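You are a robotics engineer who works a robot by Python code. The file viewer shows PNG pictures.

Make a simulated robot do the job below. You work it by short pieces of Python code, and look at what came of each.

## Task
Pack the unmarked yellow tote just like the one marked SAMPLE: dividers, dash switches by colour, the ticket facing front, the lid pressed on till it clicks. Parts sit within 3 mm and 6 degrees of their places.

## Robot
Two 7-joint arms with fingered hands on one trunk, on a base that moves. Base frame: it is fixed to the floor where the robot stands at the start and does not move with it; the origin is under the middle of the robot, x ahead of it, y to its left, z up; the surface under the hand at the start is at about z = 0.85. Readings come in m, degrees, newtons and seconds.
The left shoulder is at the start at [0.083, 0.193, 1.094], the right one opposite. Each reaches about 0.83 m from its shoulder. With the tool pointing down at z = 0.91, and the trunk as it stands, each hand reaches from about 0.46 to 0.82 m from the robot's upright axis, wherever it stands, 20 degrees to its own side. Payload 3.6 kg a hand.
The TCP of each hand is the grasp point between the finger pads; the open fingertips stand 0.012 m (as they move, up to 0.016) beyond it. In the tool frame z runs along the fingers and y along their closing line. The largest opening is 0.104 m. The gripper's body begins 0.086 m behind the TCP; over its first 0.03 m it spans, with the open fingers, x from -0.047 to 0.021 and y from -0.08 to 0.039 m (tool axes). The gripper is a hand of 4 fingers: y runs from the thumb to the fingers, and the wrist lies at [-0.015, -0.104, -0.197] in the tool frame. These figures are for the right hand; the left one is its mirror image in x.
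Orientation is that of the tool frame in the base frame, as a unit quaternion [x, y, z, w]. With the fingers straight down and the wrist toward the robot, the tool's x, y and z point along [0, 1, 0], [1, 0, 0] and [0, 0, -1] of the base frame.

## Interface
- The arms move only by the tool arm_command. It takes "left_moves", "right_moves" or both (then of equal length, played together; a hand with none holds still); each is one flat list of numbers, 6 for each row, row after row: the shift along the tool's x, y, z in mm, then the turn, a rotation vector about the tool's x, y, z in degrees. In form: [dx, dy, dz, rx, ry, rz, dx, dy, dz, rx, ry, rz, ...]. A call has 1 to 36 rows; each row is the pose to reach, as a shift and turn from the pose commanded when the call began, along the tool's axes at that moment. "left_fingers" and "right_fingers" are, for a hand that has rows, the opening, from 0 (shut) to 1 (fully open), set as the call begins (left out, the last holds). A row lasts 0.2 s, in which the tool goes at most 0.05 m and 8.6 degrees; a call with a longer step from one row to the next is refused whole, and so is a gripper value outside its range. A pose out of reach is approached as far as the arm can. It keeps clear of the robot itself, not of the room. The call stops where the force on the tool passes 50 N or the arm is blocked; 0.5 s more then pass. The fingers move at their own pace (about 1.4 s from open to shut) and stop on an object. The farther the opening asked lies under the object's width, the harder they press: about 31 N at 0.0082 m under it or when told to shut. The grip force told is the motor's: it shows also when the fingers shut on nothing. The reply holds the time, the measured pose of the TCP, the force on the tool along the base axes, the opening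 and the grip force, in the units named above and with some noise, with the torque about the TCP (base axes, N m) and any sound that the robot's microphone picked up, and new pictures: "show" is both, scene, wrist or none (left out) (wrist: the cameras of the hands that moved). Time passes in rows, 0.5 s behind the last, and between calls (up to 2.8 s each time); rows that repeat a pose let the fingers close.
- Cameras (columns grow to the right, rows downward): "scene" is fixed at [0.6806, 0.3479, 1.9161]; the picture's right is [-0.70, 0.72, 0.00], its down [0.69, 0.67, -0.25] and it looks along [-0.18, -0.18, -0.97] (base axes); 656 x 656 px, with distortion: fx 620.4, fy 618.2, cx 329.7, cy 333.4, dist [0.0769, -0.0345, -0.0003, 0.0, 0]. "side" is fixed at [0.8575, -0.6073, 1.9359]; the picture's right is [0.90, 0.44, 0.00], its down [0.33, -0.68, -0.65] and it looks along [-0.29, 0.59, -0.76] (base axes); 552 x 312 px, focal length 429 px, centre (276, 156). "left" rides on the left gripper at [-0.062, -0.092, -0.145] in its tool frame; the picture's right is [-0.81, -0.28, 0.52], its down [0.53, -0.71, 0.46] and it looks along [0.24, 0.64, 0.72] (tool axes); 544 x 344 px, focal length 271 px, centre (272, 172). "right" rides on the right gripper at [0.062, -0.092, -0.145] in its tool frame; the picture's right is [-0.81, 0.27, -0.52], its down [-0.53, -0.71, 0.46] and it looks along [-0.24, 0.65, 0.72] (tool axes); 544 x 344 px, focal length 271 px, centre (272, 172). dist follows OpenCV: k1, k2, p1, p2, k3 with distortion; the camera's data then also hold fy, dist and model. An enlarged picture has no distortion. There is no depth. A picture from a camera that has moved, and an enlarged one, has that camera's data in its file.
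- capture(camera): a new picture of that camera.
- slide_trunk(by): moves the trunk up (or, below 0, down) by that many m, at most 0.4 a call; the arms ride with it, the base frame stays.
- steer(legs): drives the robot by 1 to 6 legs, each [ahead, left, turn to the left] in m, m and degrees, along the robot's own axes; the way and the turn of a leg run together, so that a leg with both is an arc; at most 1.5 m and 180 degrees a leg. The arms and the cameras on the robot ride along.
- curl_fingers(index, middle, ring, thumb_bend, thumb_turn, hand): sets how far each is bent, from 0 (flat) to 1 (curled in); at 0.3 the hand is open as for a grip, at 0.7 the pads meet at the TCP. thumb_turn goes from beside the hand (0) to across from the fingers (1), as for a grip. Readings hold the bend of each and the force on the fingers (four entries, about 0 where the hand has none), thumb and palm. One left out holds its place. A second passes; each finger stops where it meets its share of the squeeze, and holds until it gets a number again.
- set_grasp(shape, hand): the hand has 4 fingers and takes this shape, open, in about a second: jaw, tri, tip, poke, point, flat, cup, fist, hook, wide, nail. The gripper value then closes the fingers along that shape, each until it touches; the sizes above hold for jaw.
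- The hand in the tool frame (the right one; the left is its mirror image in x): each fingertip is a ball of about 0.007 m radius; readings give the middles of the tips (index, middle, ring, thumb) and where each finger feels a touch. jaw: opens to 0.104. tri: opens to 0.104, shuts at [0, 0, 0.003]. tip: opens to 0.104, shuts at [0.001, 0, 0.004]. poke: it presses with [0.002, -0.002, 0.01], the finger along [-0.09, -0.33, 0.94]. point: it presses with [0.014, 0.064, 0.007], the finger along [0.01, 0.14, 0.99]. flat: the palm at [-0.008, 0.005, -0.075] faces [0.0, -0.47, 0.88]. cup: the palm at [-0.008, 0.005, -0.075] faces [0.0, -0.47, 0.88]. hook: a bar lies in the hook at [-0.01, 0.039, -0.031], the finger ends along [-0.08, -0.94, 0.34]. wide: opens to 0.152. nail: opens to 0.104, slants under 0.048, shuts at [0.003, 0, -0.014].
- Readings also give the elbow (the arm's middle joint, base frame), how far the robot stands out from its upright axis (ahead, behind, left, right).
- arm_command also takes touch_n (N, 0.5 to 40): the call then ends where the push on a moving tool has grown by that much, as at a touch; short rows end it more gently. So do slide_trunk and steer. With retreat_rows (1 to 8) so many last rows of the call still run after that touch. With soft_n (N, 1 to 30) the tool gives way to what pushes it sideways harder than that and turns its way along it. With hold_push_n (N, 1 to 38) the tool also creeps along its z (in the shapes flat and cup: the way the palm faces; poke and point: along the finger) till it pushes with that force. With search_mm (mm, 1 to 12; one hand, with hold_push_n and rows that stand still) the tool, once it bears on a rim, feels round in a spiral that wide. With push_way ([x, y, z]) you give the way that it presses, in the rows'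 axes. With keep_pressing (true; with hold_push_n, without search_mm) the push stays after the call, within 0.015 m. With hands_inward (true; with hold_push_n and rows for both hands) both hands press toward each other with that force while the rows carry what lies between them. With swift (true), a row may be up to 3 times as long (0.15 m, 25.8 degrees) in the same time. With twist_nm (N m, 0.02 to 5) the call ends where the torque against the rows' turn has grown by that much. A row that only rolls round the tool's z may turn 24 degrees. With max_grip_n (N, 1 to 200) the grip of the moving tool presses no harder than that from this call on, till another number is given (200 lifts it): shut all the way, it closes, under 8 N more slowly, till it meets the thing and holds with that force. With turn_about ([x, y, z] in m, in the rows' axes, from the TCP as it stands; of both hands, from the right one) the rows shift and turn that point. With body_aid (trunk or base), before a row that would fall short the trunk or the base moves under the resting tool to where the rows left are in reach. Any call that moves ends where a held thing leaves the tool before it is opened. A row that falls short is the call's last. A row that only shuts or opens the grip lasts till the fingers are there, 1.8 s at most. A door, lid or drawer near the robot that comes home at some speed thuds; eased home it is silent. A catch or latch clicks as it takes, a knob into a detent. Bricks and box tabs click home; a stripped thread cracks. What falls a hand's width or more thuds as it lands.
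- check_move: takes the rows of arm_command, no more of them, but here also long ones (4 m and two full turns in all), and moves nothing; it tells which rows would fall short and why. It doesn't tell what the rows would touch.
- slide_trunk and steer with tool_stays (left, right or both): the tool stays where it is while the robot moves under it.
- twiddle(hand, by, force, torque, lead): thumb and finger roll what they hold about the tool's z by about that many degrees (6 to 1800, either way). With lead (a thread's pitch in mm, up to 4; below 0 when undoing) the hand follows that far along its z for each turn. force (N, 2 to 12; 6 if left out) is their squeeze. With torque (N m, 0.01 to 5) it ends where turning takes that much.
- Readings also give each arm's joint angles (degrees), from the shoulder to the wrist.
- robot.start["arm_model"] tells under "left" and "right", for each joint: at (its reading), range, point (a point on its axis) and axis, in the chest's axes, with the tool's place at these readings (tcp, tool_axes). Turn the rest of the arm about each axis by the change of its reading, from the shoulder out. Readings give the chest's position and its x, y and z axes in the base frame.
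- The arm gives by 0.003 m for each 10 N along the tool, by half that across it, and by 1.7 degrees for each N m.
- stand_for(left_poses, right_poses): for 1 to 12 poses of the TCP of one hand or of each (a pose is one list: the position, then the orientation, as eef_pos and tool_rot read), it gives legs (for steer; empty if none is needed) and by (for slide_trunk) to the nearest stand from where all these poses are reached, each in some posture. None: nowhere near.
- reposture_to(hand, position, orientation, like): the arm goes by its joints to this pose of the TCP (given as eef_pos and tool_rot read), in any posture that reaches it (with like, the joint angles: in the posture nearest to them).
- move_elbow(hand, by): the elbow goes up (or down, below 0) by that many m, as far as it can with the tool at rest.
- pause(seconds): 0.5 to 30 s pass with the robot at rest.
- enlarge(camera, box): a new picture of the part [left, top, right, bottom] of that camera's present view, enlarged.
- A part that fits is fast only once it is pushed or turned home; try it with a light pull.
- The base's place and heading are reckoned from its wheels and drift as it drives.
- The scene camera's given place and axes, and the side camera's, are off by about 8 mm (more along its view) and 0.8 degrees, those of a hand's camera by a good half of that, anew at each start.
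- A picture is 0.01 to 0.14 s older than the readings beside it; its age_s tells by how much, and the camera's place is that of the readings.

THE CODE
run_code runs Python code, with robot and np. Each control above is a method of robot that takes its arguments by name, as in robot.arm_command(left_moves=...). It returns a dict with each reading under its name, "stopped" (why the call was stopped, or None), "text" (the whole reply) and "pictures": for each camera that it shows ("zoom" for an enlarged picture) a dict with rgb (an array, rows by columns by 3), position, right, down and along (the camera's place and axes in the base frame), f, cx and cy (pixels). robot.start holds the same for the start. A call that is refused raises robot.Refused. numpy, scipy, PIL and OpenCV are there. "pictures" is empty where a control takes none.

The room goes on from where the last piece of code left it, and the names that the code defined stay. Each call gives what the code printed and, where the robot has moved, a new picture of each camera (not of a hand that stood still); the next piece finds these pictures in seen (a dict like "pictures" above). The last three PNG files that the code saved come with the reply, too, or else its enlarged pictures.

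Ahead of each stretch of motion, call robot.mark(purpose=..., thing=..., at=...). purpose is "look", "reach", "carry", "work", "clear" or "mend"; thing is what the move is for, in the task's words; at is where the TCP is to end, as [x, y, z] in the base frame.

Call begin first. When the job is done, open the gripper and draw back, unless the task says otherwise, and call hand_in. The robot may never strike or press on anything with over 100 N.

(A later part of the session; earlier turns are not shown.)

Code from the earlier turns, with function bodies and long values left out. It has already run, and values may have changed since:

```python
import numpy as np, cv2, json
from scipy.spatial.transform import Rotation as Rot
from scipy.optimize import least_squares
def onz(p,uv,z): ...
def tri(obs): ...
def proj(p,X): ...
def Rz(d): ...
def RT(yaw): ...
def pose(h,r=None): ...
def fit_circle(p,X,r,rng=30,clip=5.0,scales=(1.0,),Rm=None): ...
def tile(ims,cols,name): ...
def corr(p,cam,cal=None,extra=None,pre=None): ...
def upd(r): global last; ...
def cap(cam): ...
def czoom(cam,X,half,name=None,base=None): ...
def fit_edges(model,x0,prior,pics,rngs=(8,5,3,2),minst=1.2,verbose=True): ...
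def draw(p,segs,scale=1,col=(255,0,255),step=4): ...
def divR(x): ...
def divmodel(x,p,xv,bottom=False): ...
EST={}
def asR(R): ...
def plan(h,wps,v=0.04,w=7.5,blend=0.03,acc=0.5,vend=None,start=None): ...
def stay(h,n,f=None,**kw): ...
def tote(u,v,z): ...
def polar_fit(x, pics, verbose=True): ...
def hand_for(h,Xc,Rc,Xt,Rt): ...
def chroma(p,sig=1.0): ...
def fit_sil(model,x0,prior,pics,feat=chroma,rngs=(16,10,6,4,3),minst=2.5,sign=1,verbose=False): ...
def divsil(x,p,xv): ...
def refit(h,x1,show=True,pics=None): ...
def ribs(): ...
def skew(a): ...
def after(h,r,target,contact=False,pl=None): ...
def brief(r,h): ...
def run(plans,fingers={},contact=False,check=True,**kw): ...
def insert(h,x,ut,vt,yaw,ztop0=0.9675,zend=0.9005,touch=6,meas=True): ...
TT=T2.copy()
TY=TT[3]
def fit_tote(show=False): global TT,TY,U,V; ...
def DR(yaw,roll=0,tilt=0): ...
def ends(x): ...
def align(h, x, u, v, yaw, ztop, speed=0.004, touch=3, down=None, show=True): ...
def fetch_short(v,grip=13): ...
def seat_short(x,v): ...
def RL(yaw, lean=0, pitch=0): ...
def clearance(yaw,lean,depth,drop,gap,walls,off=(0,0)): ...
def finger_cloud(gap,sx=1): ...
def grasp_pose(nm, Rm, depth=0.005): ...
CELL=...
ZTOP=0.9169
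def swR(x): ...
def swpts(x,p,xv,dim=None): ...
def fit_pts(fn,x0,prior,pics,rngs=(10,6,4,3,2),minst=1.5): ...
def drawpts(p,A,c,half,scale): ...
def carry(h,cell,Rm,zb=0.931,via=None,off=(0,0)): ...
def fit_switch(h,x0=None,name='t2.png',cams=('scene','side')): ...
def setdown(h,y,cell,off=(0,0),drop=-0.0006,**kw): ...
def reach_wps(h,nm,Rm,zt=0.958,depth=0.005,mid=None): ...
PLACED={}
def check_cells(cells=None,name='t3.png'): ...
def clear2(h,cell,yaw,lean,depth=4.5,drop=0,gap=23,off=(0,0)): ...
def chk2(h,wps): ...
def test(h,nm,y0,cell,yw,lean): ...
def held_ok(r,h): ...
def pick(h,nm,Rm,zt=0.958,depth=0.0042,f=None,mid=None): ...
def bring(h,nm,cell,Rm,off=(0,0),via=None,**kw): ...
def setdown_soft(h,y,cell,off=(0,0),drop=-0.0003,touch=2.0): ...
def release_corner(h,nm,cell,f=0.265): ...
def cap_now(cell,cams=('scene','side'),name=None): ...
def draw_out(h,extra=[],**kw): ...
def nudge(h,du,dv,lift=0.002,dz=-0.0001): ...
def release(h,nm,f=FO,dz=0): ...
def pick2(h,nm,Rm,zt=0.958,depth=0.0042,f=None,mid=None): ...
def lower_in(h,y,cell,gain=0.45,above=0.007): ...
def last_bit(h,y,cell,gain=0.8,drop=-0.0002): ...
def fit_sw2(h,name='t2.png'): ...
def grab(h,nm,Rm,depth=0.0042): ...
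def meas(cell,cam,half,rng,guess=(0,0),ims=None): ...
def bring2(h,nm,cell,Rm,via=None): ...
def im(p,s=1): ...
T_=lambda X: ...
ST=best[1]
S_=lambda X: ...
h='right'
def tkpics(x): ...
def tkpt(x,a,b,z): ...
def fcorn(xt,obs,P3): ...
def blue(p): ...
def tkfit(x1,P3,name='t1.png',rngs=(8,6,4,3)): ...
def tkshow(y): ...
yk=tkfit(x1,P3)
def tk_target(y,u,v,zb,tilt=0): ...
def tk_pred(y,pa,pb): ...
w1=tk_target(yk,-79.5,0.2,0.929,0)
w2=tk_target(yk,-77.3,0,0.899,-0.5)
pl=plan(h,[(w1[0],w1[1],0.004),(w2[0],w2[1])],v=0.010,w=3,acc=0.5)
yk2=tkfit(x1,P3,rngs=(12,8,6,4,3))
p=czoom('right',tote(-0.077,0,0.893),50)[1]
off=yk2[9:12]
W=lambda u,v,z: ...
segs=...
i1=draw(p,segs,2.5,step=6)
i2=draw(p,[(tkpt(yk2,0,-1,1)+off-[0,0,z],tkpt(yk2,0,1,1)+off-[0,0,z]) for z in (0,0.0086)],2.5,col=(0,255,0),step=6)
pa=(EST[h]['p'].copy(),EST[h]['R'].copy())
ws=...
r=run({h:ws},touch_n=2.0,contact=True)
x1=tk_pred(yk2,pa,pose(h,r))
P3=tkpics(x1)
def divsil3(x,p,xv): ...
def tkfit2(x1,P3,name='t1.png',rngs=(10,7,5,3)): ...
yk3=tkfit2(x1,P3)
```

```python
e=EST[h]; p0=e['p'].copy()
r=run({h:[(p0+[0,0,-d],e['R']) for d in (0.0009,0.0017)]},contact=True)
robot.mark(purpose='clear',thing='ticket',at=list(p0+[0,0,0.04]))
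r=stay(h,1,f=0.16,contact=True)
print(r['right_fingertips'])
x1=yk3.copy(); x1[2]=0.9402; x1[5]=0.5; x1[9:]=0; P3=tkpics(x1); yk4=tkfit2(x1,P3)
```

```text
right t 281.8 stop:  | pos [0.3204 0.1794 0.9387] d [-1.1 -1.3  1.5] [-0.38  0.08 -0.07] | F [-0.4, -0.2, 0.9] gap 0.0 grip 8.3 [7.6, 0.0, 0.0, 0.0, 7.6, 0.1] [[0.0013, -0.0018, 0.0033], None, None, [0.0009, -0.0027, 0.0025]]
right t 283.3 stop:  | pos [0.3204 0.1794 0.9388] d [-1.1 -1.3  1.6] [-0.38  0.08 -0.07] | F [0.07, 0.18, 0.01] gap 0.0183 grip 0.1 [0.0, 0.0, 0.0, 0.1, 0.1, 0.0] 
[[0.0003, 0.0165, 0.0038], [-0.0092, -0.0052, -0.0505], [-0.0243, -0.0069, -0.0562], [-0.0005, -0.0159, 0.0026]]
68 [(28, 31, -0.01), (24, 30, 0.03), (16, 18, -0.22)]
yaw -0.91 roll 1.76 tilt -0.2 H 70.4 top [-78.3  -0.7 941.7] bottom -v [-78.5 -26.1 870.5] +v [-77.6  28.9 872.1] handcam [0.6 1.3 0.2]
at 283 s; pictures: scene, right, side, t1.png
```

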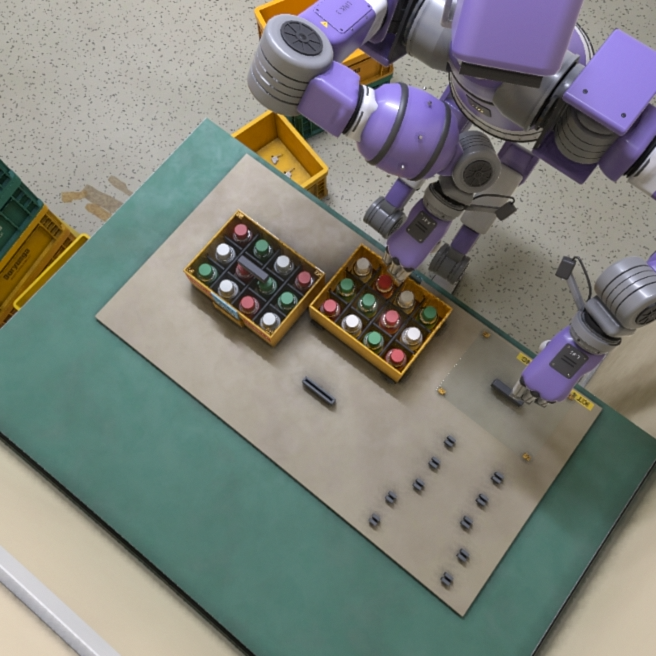

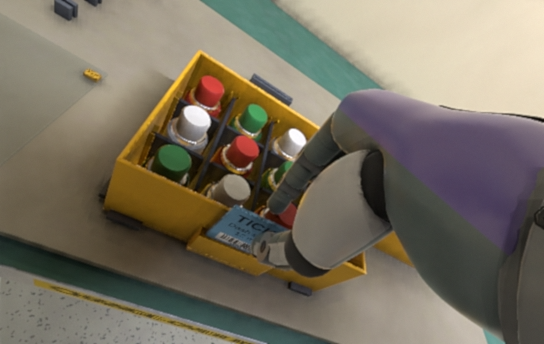

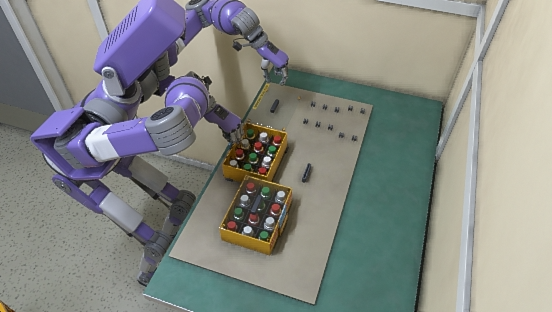

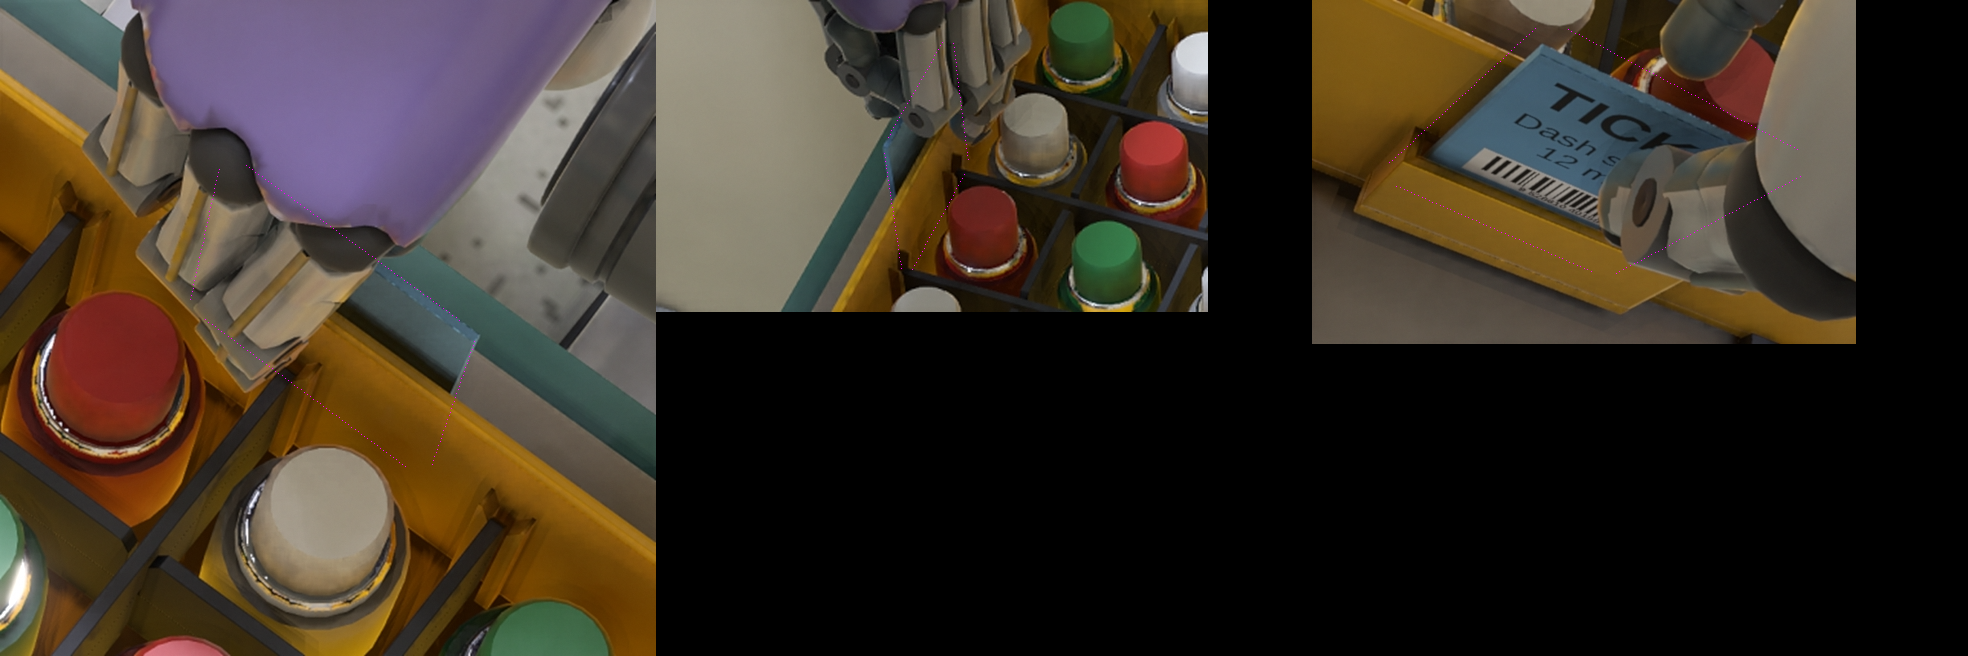

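```python
pz=czoom('right',tote(-0.078,0.012,0.912),48)[1]; pz['hand']=True
ps=czoom('scene',tote(-0.078,0.015,0.935),16)[1]; pd_=czoom('side',tote(-0.078,-0.022,0.935),12)[1]
tile([im(pz,2),im(ps),im(pd_)],2,'t1.png')
```

```text
at 283 s; pictures: none, as the robot has not moved
```

```python
im(pz,2).save('t1.png'); im(ps).save('t2.png'); im(pd_,1.5).save('t3.png')
```

```text
at 283 s; pictures: t1.png, t2.png, t3.png
```

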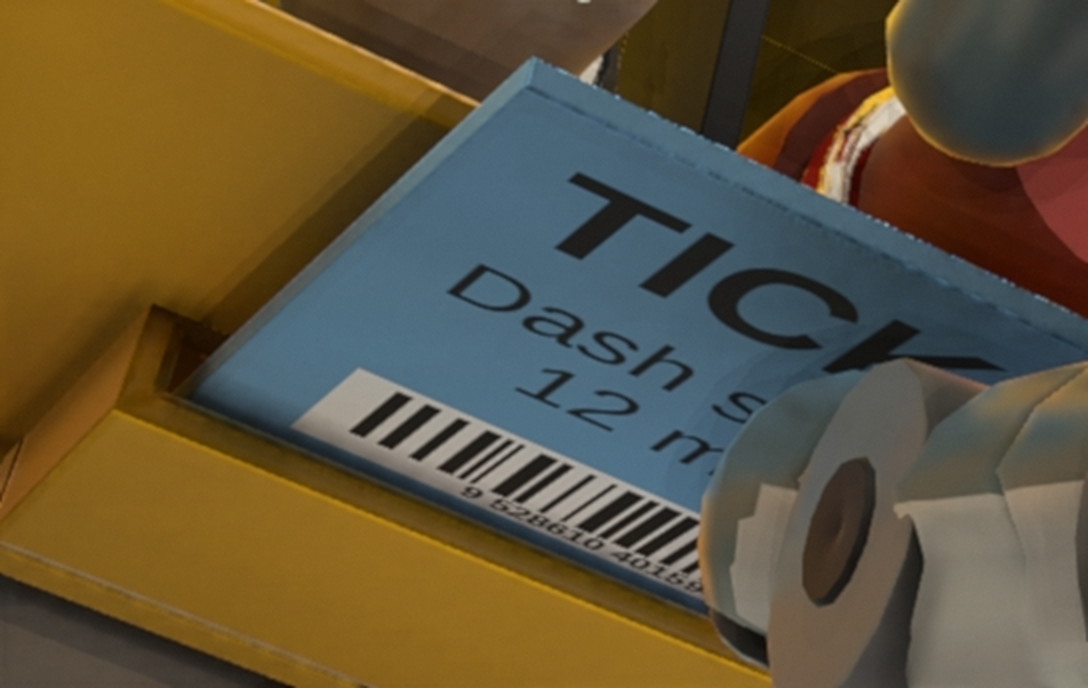

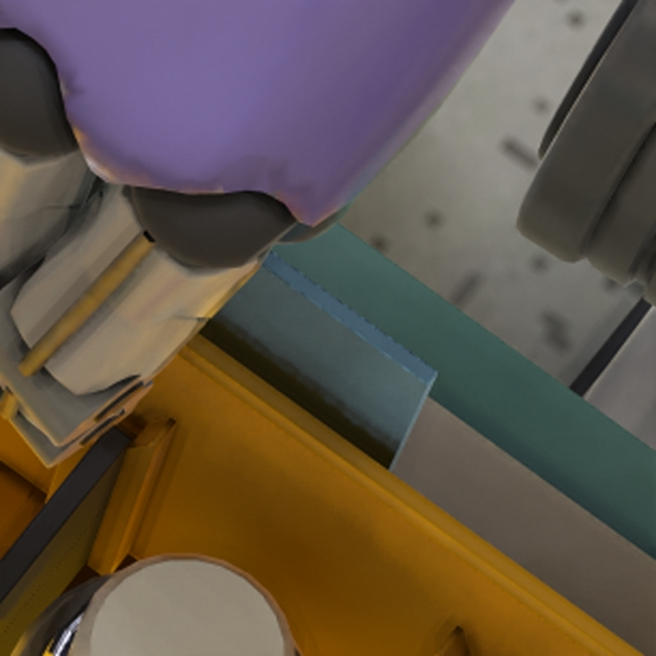

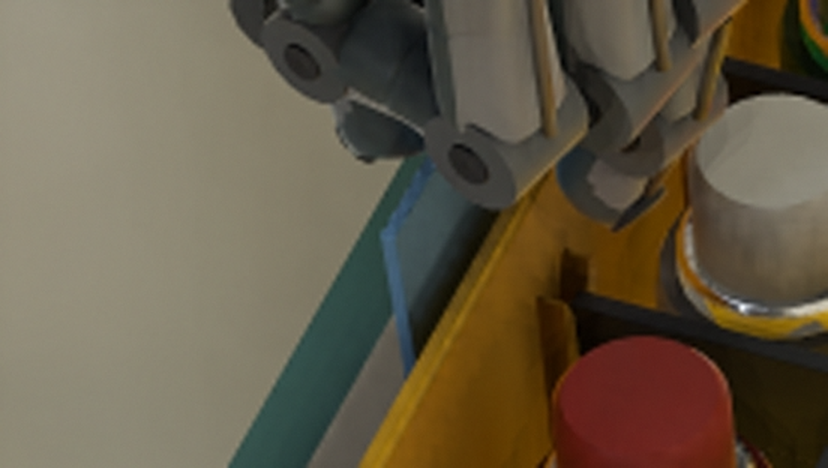

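```python
obs=[(pz,(535/2,57/2),(1,1,0)),(pz,(528/2,85/2),(-1,1,0)),(ps,(438,372),(-1,1,0)),(ps,(429,382),(1,1,0)),(pd_,(380/1.5,233/1.5),(-1,-1,0)),(pd_,(396/1.5,238/1.5),(1,-1,0))]
lines=[(pz,(186/2,398/2),(-1,1)),(ps,(390,466),(1,1)),(pd_,(404/1.5,376/1.5),(-1,-1))]
pk=[((151/2,305/2),(-73.5,31.7,0.892)),((115/2,409/2),(-81.7,31.7,0.892))]
def f(z):
    x=np.r_[z[:6],0.055,0.002,0.070]; o=z[6:9]; res=[]
    for p,uv,c in obs: res+=list(proj(p,tkpt(x,*c)+(o if p.get('hand') else 0))[0]-uv)
    for p,uv,c in lines:
        a,b=proj(p,np.array([tkpt(x,*c,0),tkpt(x,*c,1)])+(o if p.get('hand') else 0)); t=(b-a)/np.linalg.norm(b-a); d=np.array(uv)-a; res.append(t[0]*d[1]-t[1]*d[0])
    for uv,c in pk: res+=list(proj(pz,tote(c[0]/1000,c[1]/1000,c[2])+o)[0]-uv)
    return np.r_[res,o/0.001,z[4]/0.3]
s=least_squares(f,np.r_[yk4[:6],0,0,0],x_scale=[.001]*3+[1]*3+[.001]*3); print(s.fun.round(1))
yk5=np.r_[s.x[:6],0.055,0.002,0.070,s.x[6:]]; tkshow(yk5); print('centre',T_(tkpt(yk5,0,0,0.5)))
```

```text
[ 0.9 -0.4 -0.3  1.2  0.8 -1.5 -1.3  2.2  0.5  0.  -0.9 -1.   0.2  0.7  0.6  0.8 -3.  -1.7  1.6 -0.3 -1.  -1.1  0.5]
yaw -0.25 roll 0.15 tilt -2.02 H 70.0 top [-79.1  -0.4 940.2] bottom -v [-76.8 -27.7 870.2] +v [-76.5  27.3 870.3] handcam [-0.3 -1.  -1.1]
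centre [-77.9  -0.3 905.3]
at 283 s; pictures: none, as the robot has not moved
```

```python
XL=np.array([0.345,0.43,0.868])
LS=[czoom('scene',XL,80)[1],czoom('side',XL,40)[1],corr(cap('left'),'left')]
im(LS[0],1.5).save('t1.png'); im(LS[1],2).save('t2.png'); im(LS[2],2).save('t3.png')
```

```text
at 283 s; pictures: t1.png, t2.png, t3.png
```

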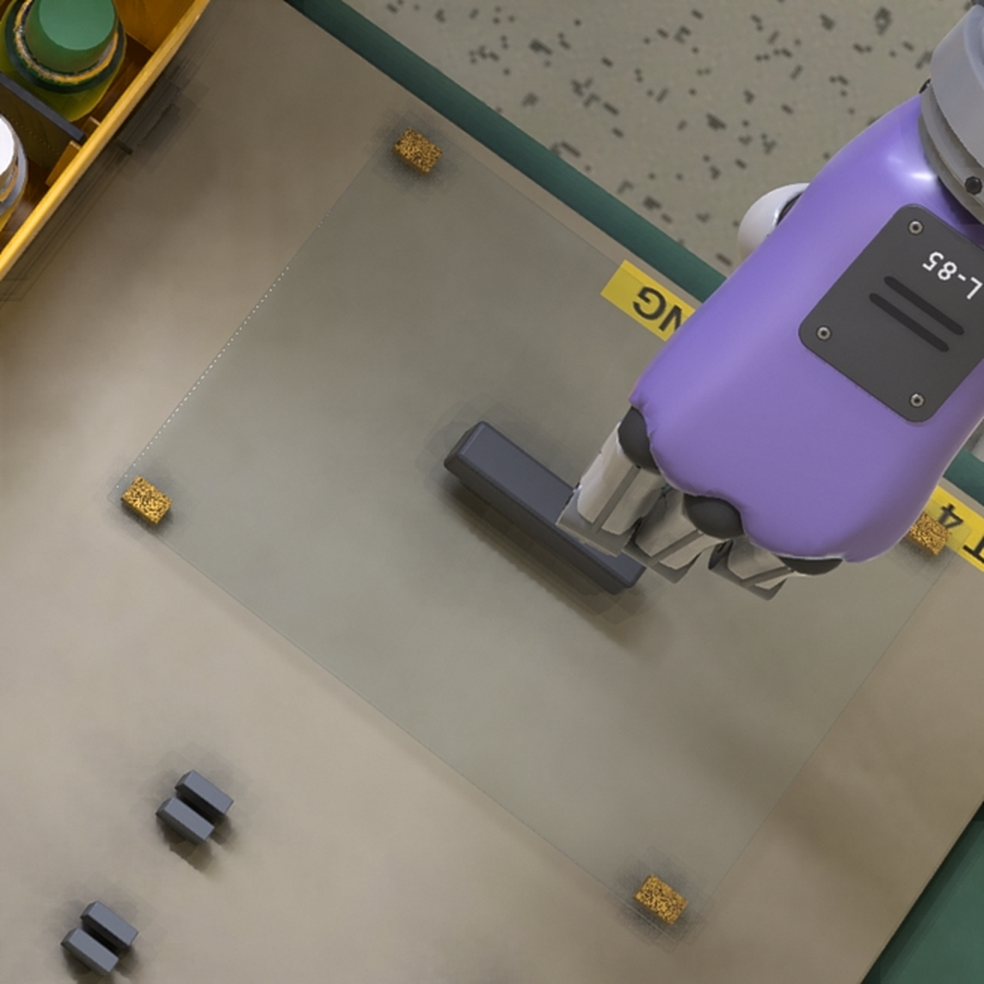

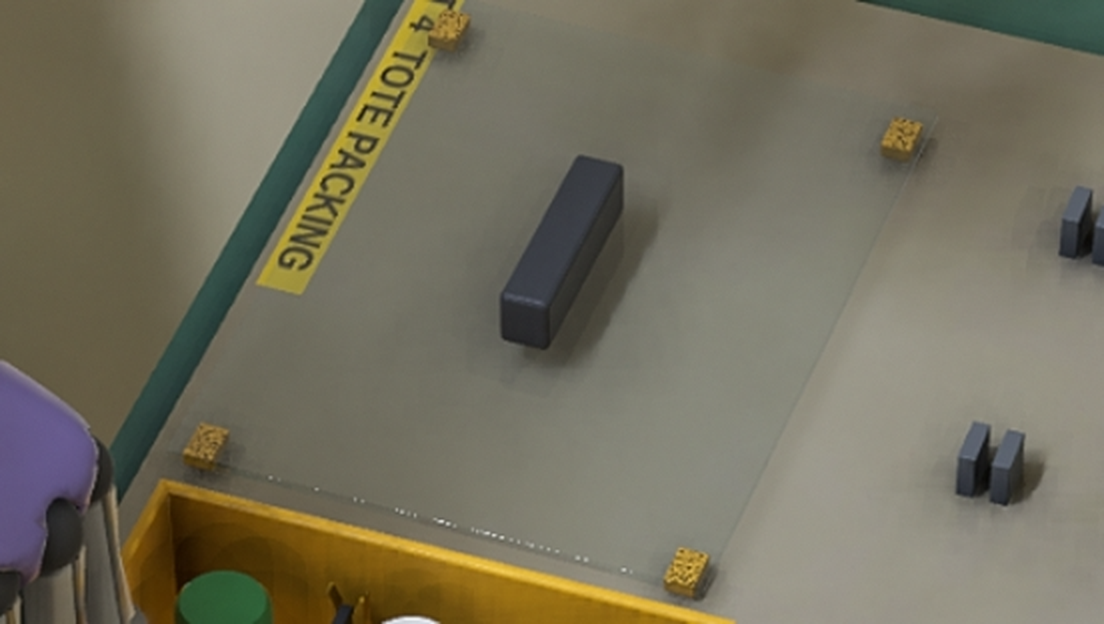

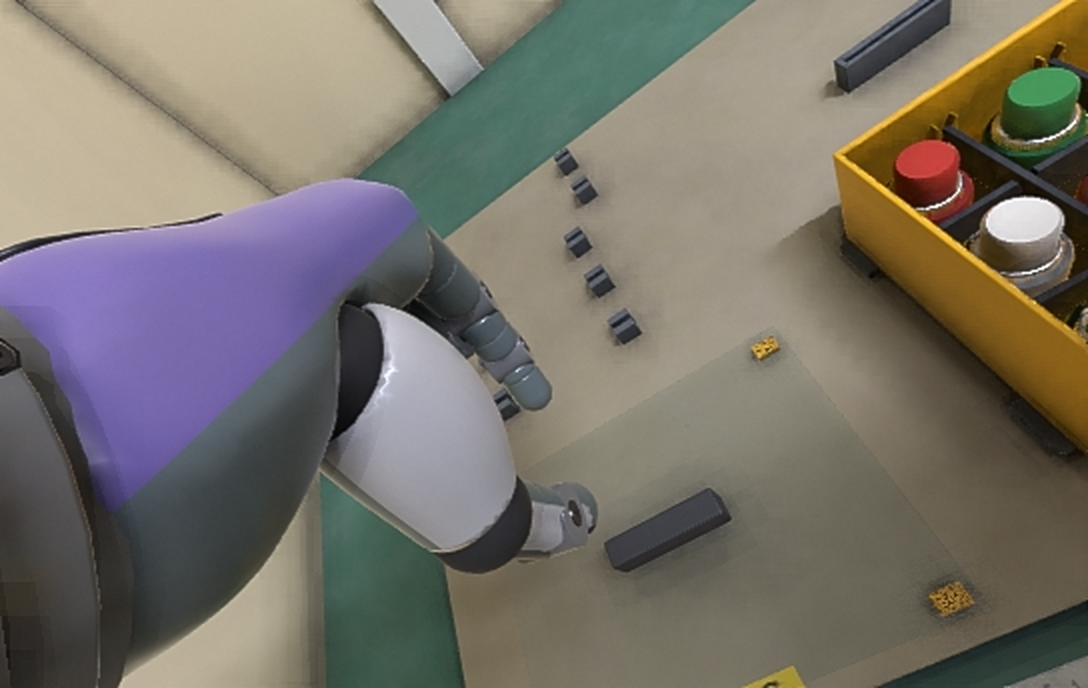

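```python
sc_={(-1,-1):(418,150),(1,-1):(147,499),(1,1):(661,898),(-1,1):(928,533)}
sd_={(-1,-1):(206,441),(1,-1):(688,566),(1,1):(903,134),(-1,1):(450,25)}
PADS={}
for k in sc_:
    X,e_=tri([(LS[0],np.array(sc_[k])/1.5),(LS[1],np.array(sd_[k])/2)]); PADS[k]=X; print(k,X,T_(X),e_)
c=np.mean(list(PADS.values()),0); print('centre',c,T_(c))
for k,a,b in [('h--',(482,422),(502,293)),('h+-',(446,463),(548,304))]:
    X,e_=tri([(LS[0],np.array(a)/1.5),(LS[1],np.array(b)/2)]); print(k,(Rz(-TY)@(X-c)*1000).round(1),X[2],e_)
for k,b in [('h-+',(579,156)),('h++',(623,166))]:
    print(k,(Rz(-TY)@(onz(LS[1],np.array(b)/2,X[2])-c)*1000).round(1))
# close-ups of pads on the loose lid and on the sample
ims=[im(czoom('scene',PADS[(1,-1)],10)[1],0.7), im(czoom('side',PADS[(1,1)],8)[1],1.2), im(czoom('left',PADS[(-1,-1)],24)[1],1.2), im(czoom('left',PADS[(1,-1)],20)[1],1.2)]
tile(ims,2,'t1.png')
sw=lambda u,v,z: np.r_[ST[:2],z]+Rz(ST[3])@np.array([u,v,0])
ims=[im(czoom('scene',sw(0.066,0.089,0.925),12)[1],0.7), im(czoom('side',sw(0.066,-0.089,0.925),10)[1],1.2),im(czoom('scene',sw(-0.066,-0.089,0.925),12)[1],0.7), im(czoom('side',sw(-0.066,-0.089,0.925),10)[1],1.2)]
tile(ims,2,'t2.png')
```

```text
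(-1, -1) [0.2841 0.3485 0.8656] [-93.  169.2 865.6] [np.float64(0.1), np.float64(0.1)]
(1, -1) [0.4154 0.362  0.8659] [ 38.9 166.9 865.9] [np.float64(0.2), np.float64(0.2)]
(1, 1) [0.3974 0.5362 0.8666] [ 42.  342.  866.6] [np.float64(0.3), np.float64(0.3)]
(-1, 1) [0.2661 0.5238 0.8655] [-89.9 345.4 865.5] [np.float64(0.1), np.float64(0.1)]
centre [0.3407 0.4426 0.8659] [-25.5 255.9 865.9]
h-- [ -6.4 -29.1  19.8] 0.8857205086159212 [np.float64(0.2), np.float64(0.2)]
h+- [  8.2 -30.6  20.9] 0.886824799475274 [np.float64(1.7), np.float64(1.7)]
h-+ [-4.9 26.9 20.9]
h++ [ 7.4 26.9 20.9]
at 283 s; pictures: t1.png, t2.png
```

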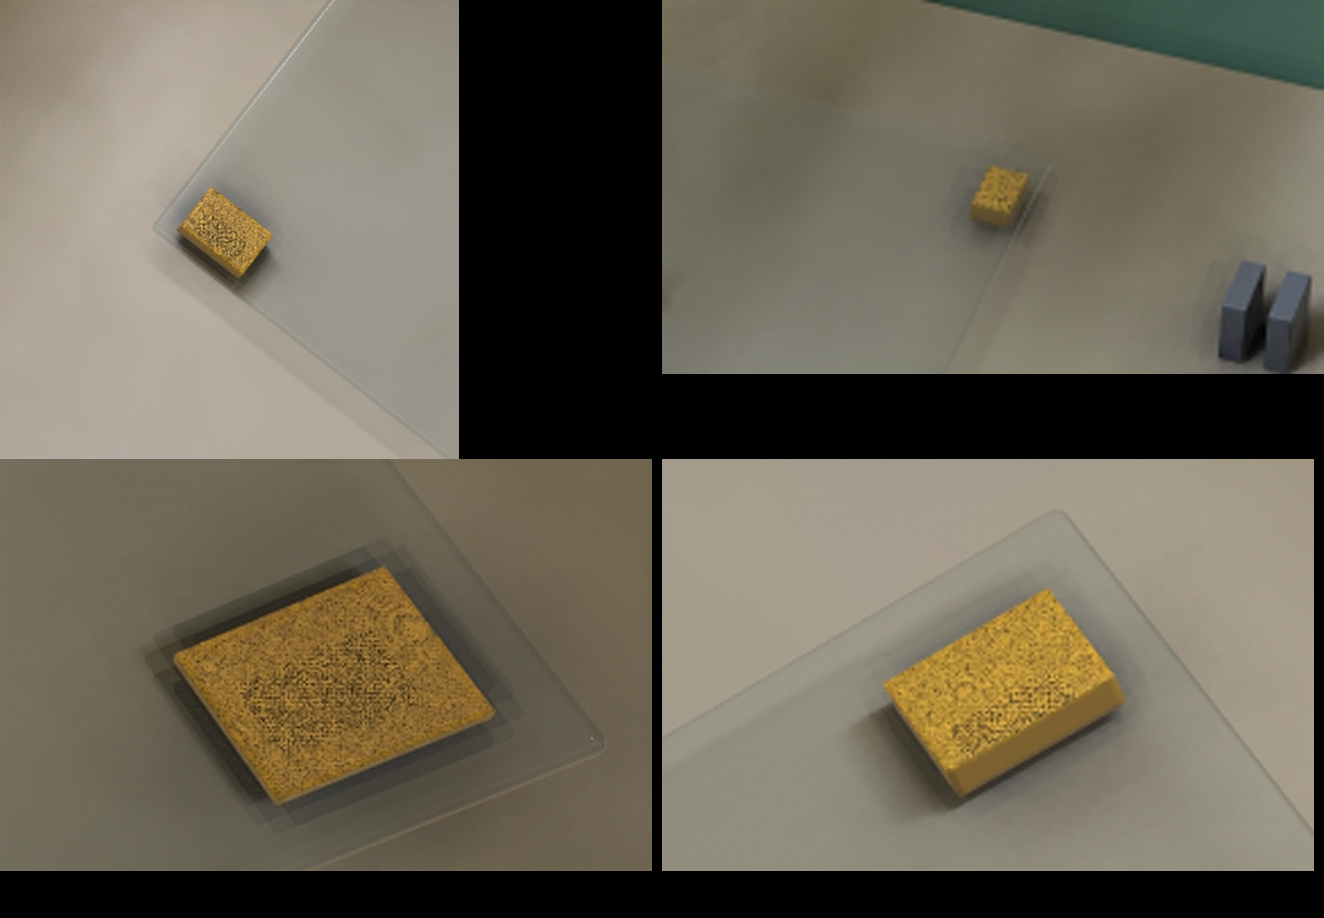

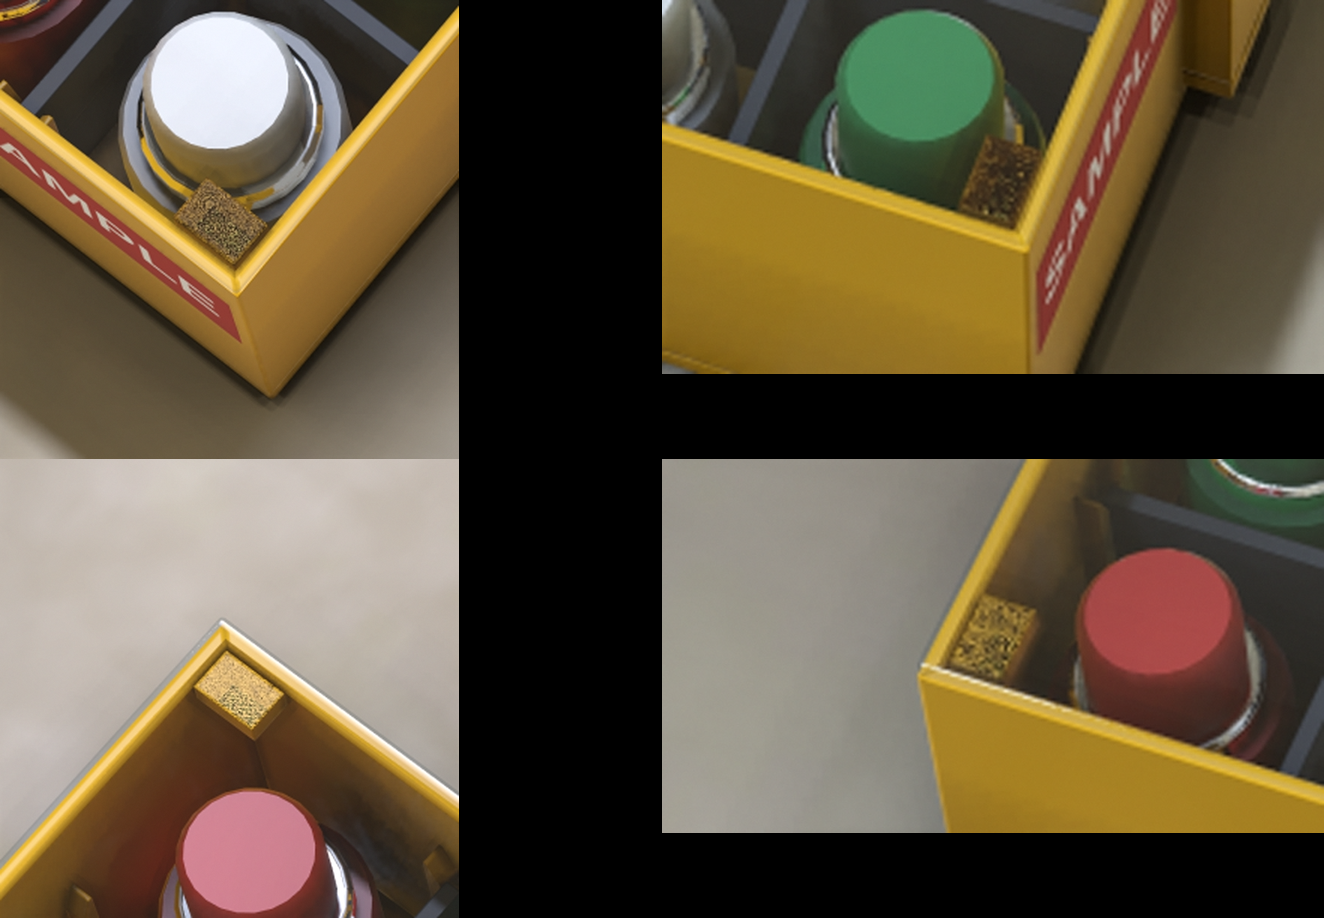

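```python
# lid frame: origin at the centre of the pads' top faces (= underside of the plate)
def lidR(x): return divR(x)
LG=dict(a=0.066,b=0.0877,pu=0.004,pv=0.006,hl=0.0285,hw=0.0065,hz=0.021)
def lidmodel(x,p,xv,handle=True,pads=True):
    a,b,pu,pv,hl,hw,hz=x[6:13]; Rm=lidR(x); c=x[:3]+(x[13:16] if p.get('hand') and len(x)>13 else 0)
    W=lambda u,v,z: c+Rm@np.array([u,v,z]); cam=lidR(xv).T@(p['position']-xv[:3]); segs=[]; m=0.001; ph=0.006
    if pads:
        for su in (-1,1):
            for sv in (-1,1):
                for s in (-1,1):
                    z=-ph if (cam[0]-su*xv[6])*s>xv[8] else 0
                    if z==0: segs.append((W(su*a+s*pu,sv*b-pv+m,z),W(su*a+s*pu,sv*b+pv-m,z),10))
                    z=-ph if (cam[1]-sv*xv[7])*s>xv[9] else 0
                    if z==0: segs.append((W(su*a-pu+m,sv*b+s*pv,z),W(su*a+pu-m,sv*b+s*pv,z),7))
    if handle:
        for s in (-1,1):
            z=0.002 if cam[0]*s>xv[11] else hz
            segs.append((W(s*hw,-hl+.003,z),W(s*hw,hl-.003,z),25))
            z=0.002 if cam[1]*s>xv[10] else hz
            segs.append((W(-hw+.002,s*hl,z),W(hw-.002,s*hl,z),8))
    return segs
d=PADS[(1,1)]-PADS[(1,-1)]+PADS[(-1,1)]-PADS[(-1,-1)]
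xl=np.r_[c,np.degrees(np.arctan2(-d[0],d[1])),0,0,list(LG.values()),0,0,0]
LP=[LS[0],LS[1],czoom('scene',np.array([0.385,0.40,0.868]),42)[1],czoom('left',c+[0,0,.01],62)[1],czoom('left',PADS[(-1,-1)],40)[1],czoom('left',PADS[(1,-1)],40)[1]]
for p in LP[3:]: p['hand']=True
xl=fit_edges(lidmodel,xl,[.001,.001,.001,.5,.1,.1]+[.0005]*2+[.0003]*2+[.001,.0005,.001]+[.001]*3,LP,rngs=(7,5,3,2))
print(xl[:6],(xl[6:]*1000).round(2),'yaw rel',xl[3]-TY)
tile([draw(p,lidmodel(xl,p,xl),1,step=3) for p in LP],3,'t1.png')
```

```text
n 121 / 134 med 0.22;  n 126 / 134 med 0.24;  n 57 / 134 med 0.09;  n 18 / 134 med 0.28;  n 17 / 134 med 0.05;  n 15 / 134 med 0.85;
[ 0.3404  0.4425  0.8656  5.9571  0.0039 -0.0218] [65.93 87.69  3.96  6.04 29.37  6.22 19.77  0.16  0.28  0.2 ] yaw rel -0.9538567185422311
at 283 s; pictures: t1.png
```

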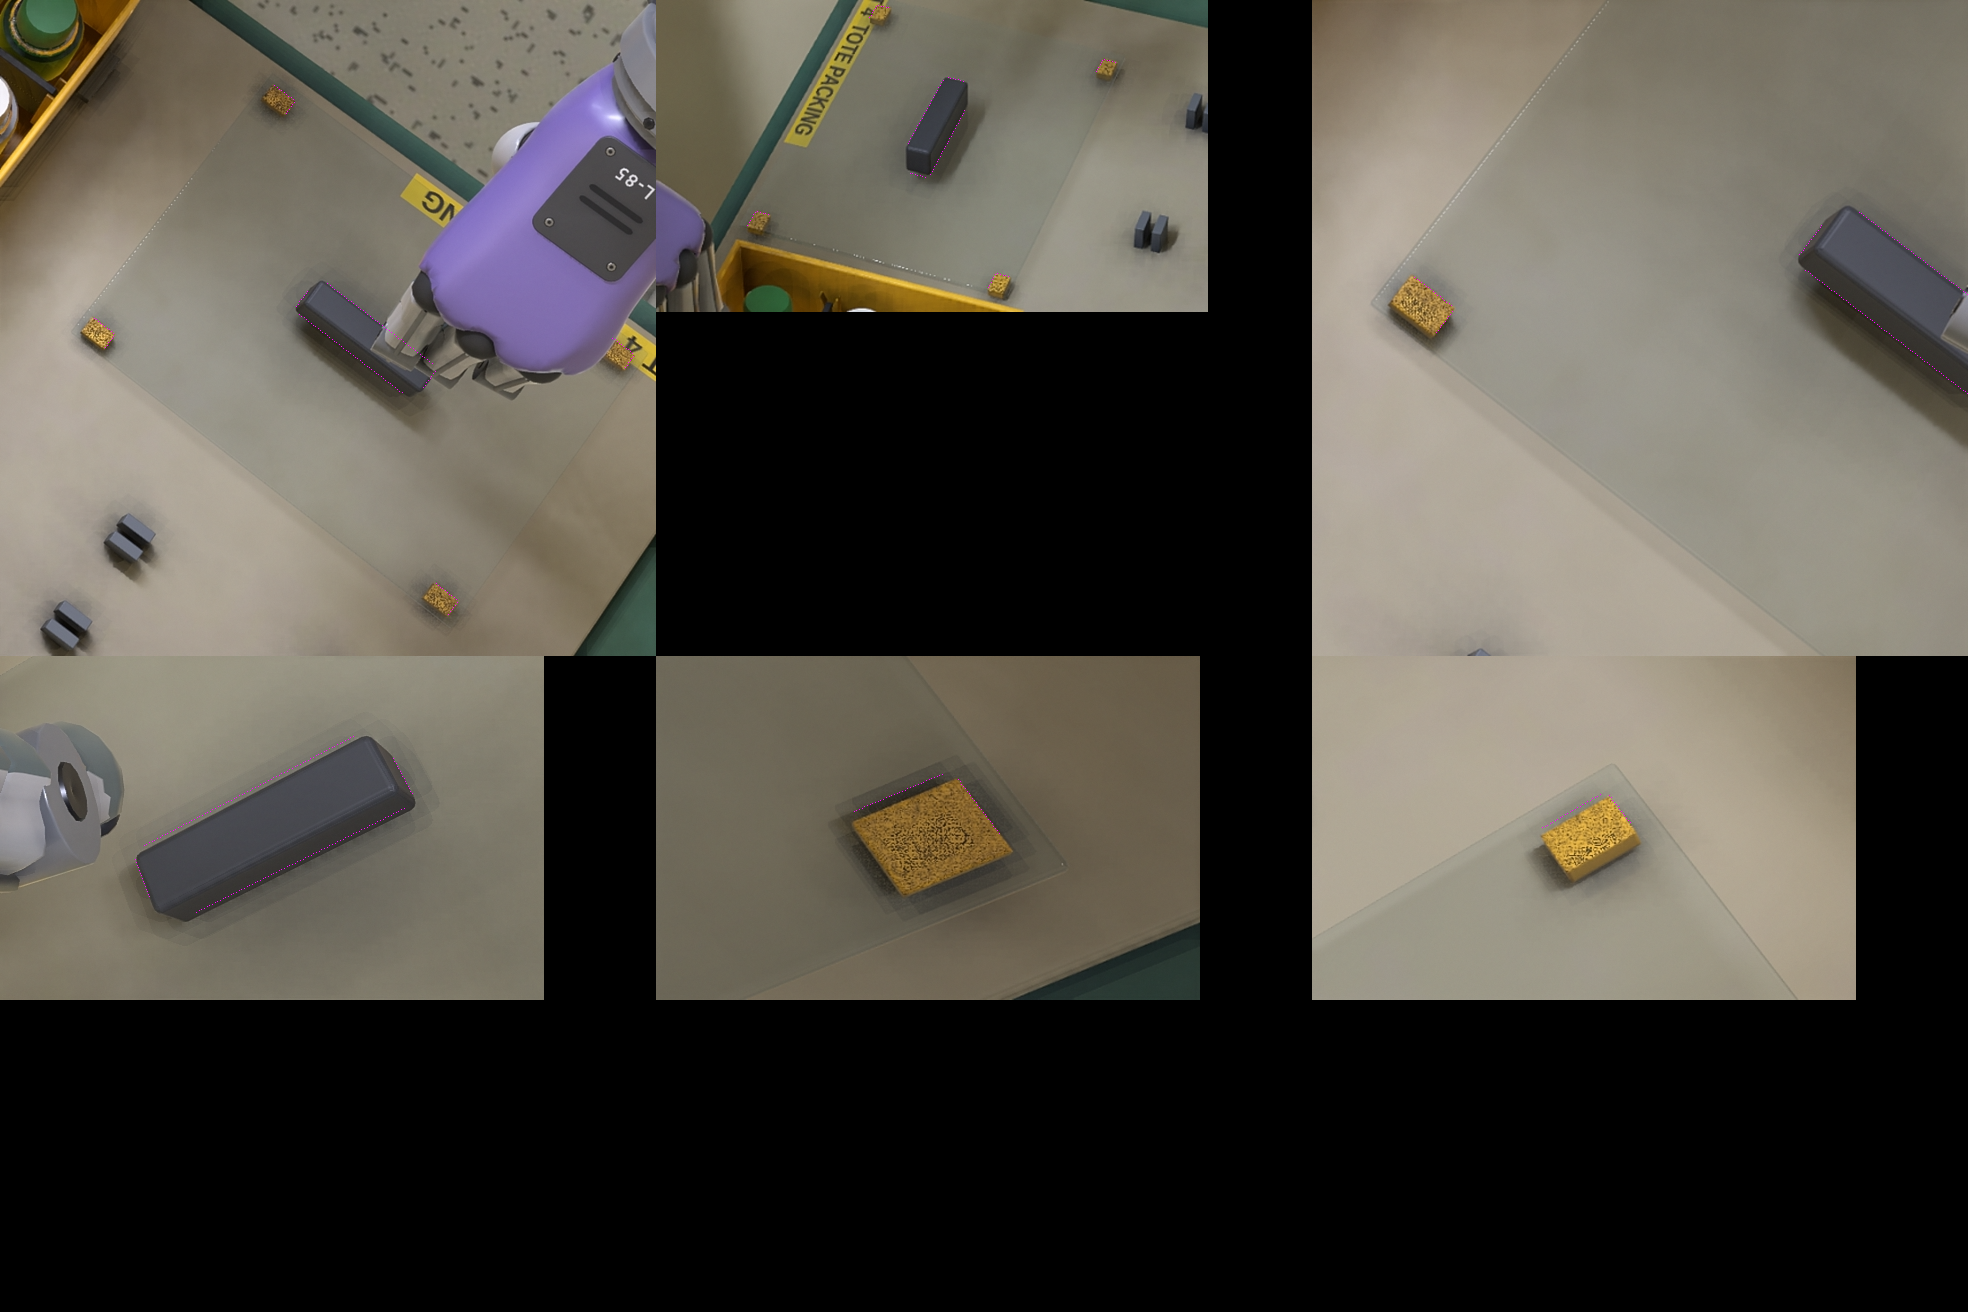

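```python
e=EST['right']; p0=e['p'].copy(); park=np.array([0.40,-0.16,1.03])
robot.mark(purpose='clear',thing='ticket',at=list(park))
pl=[(p0+[0,0,d],e['R']) for d in (0.004,0.014)]
pl+=plan('right',[(p0+[0.004,-0.004,0.07],None,0.035),(park,RL(0))],v=0.04,w=8,acc=0.4,start=pl[-1])
r=run({'right':pl})
Rl=RT(xl[3]); pgl=xl[:3]+[0,0,0.012]-Rl@np.array([0,0,0.0035])
robot.mark(purpose='reach',thing='lid',at=list(pgl))
r=upd(robot.set_grasp(shape='tri',hand='left')); print(r['left_fingertips'],r['left_eef_pos'],EST['left']['p'])
print(chk2('left',[(pgl,Rl),(pgl+[0,0,0.1],Rl),(tote(0,0,0.98),RL(0)),(tote(0,0,0.935),RL(0))]))
PT_=[czoom('scene',tote(-0.078,0,0.93),30)[1],czoom('side',tote(-0.078,0,0.93),24)[1]]
tile([draw(p,divmodel(yk5,p,yk5),1) for p in PT_],2,'t1.png')
```

```text
right t 286.5 stop:  | pos [ 0.3993 -0.1601  1.032 ] d [-0.3 -0.1  1.2] [ 0.23 -0.12 -0.21] | F [0.1, -0.3, -0.5] gap 0.0175 grip 0.0 [0.0, 0.0, 0.0, 0.0, 0.0, 0.1] 
[[-0.0083, 0.0595, 0.0033], [0.0085, 0.0556, 0.0035], [0.0249, -0.0074, -0.0551], [-0.0005, -0.0594, 0.0022]] [0.3433, 0.4382, 0.9951] [0.3443 0.4394 0.9951]
ok
at 287 s; pictures: scene, right, left, side, t1.png
```

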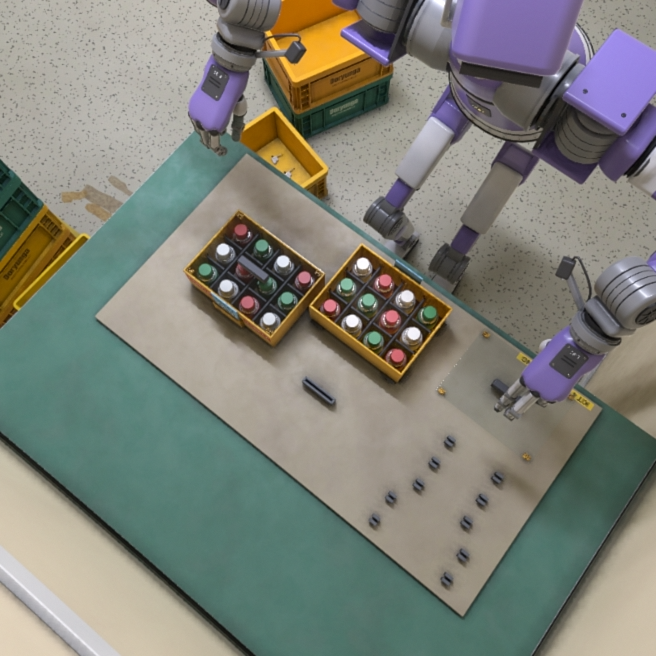

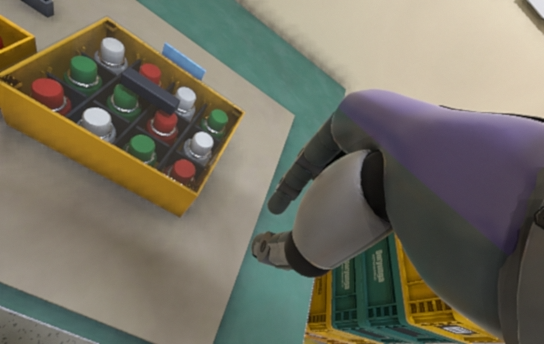

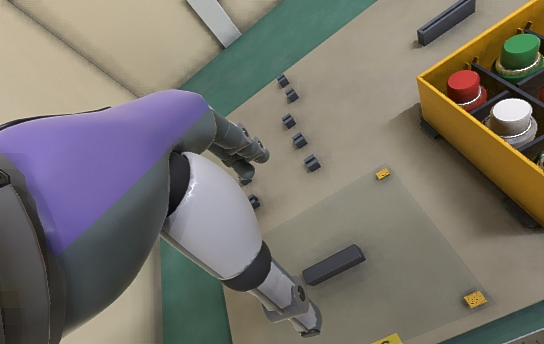

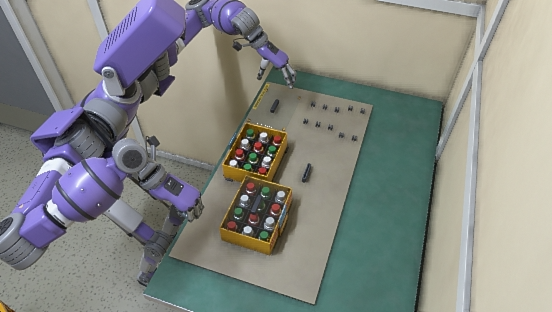

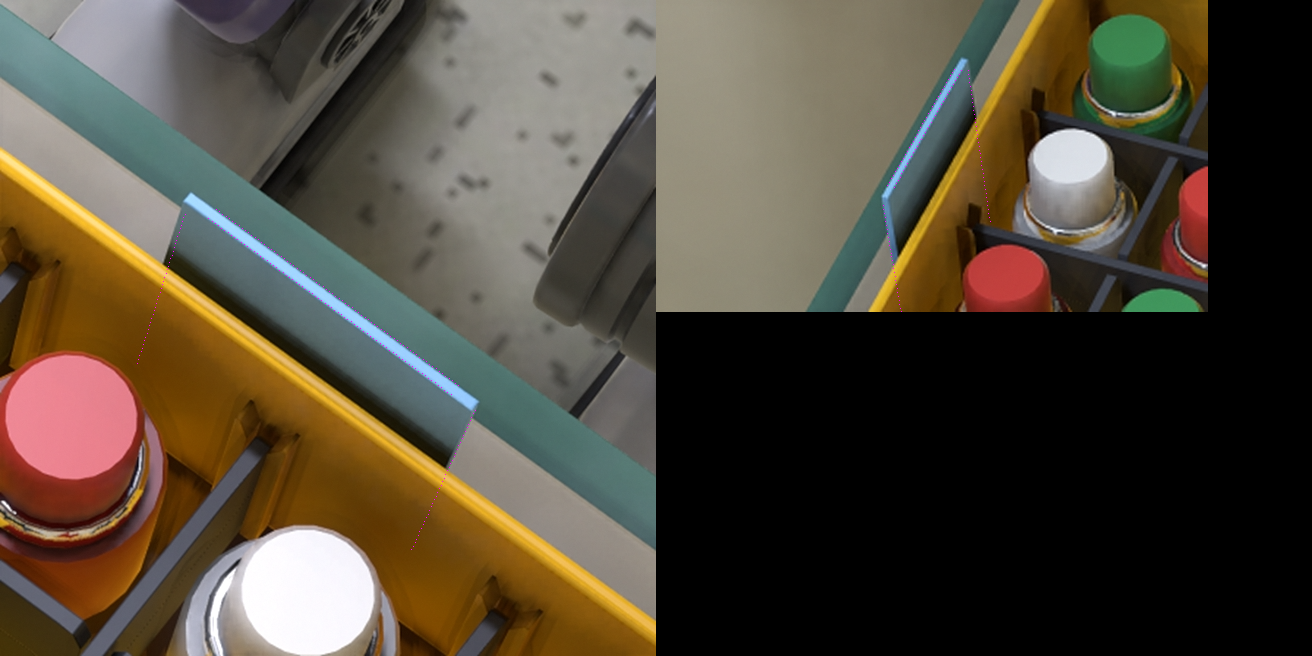

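```python
fit_tote(); 
res={}
for c_ in sorted(CELL):
    line=c_+' '+PLACED[c_]
    for nm_,T,sg in [('work',TT,1),('sample',ST,-1)]:
        X=np.r_[T[:2],ZTOP]+Rz(T[3])@np.r_[sg*np.array(CELL[c_]),0]; ds=[]
        for cam,half in [('scene',55),('side',46)]:
            p=czoom(cam,X,half)[1]; uv,s,sc,cu=fit_circle(p,X,0.0105,rng=12 if cam=='scene' else 6,scales=(1,))
            ds.append((sg*(Rz(-T[3])@(onz(p,uv,ZTOP)-X))[:2]*1000).round(1)); 
        line+=' | %s %s %s'%(nm_,ds[0],ds[1]); res[c_,nm_]=ds
    print(line)
pw=czoom('scene',TT[:3]-[0,0,.01],78)[1]
segs=[(tote(-0.068,v,0.903),tote(0.068,v,0.903)) for v in(-0.048,0,0.048)]+[(tote(u,-0.092,0.903),tote(u,0.092,0.903)) for u in(-0.024,0.024)]
draw(pw,segs,1.6,step=6).save('t1.png')
ps_=czoom('scene',ST[:3]-[0,0,.01],78)[1]
segs=[(sw(-0.068,v,0.903),sw(0.068,v,0.903)) for v in(-0.048,0,0.048)]+[(sw(u,-0.092,0.903),sw(u,0.092,0.903)) for u in(-0.024,0.024)]
draw(ps_,segs,1.6,step=6).save('t2.png')
```

```text
tote moved (u,v) mm [-0.  -0.3 -0.1] yaw 0.08 score 421 [0.3969 0.1914 0.9249 6.9922]
A r1 | work [ 1.3 -0.1] [ 1.3 -0.1] | sample [-0.  -0.1] [-0. -0.]
B r2 | work [-1.3 -0. ] [-1.3  0.1] | sample [0.3 0.8] [0.5 0.5]
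C r3 | work [0.7 1.1] [0.7 1.1] | sample [-0.1  0. ] [-0.1  0.1]
D r4 | work [0.5 0.2] [0.3 0.3] | sample [-0.2 -0. ] [-0.2 -0.1]
E g1 | work [ 0.8 -1.2] [ 0.8 -1.2] | sample [-0.  -0.2] [-0.1 -0.2]
F g3 | work [ 0.3 -0.4] [ 0.2 -0.5] | sample [-0.1 -0. ] [0.1 0.2]
G g2 | work [-0.1 -1.3] [-0.2 -1.2] | sample [-0.1 -0. ] [-1.4 -0.8]
H g4 | work [-0.3 -0.5] [-0.5 -0.6] | sample [-0.1  0. ] [-0.2 -0.1]
I w3 | work [ 0.7 -1.2] [ 0.9 -1.1] | sample [0.2 0.3] [0.1 0. ]
J w1 | work [ 1.7 -1.3] [ 1.7 -1. ] | sample [0.1 0.2] [0.2 0.1]
K w2 | work [ 0.3 -1.2] [ 0.6 -0.8] | sample [ 0. -0.] [ 0.  -0.1]
L w4 | work [-1.  -0.5] [-0.9 -0.3] | sample [-0.   0.2] [-0.2  0.1]
at 287 s; pictures: t1.png, t2.png
```

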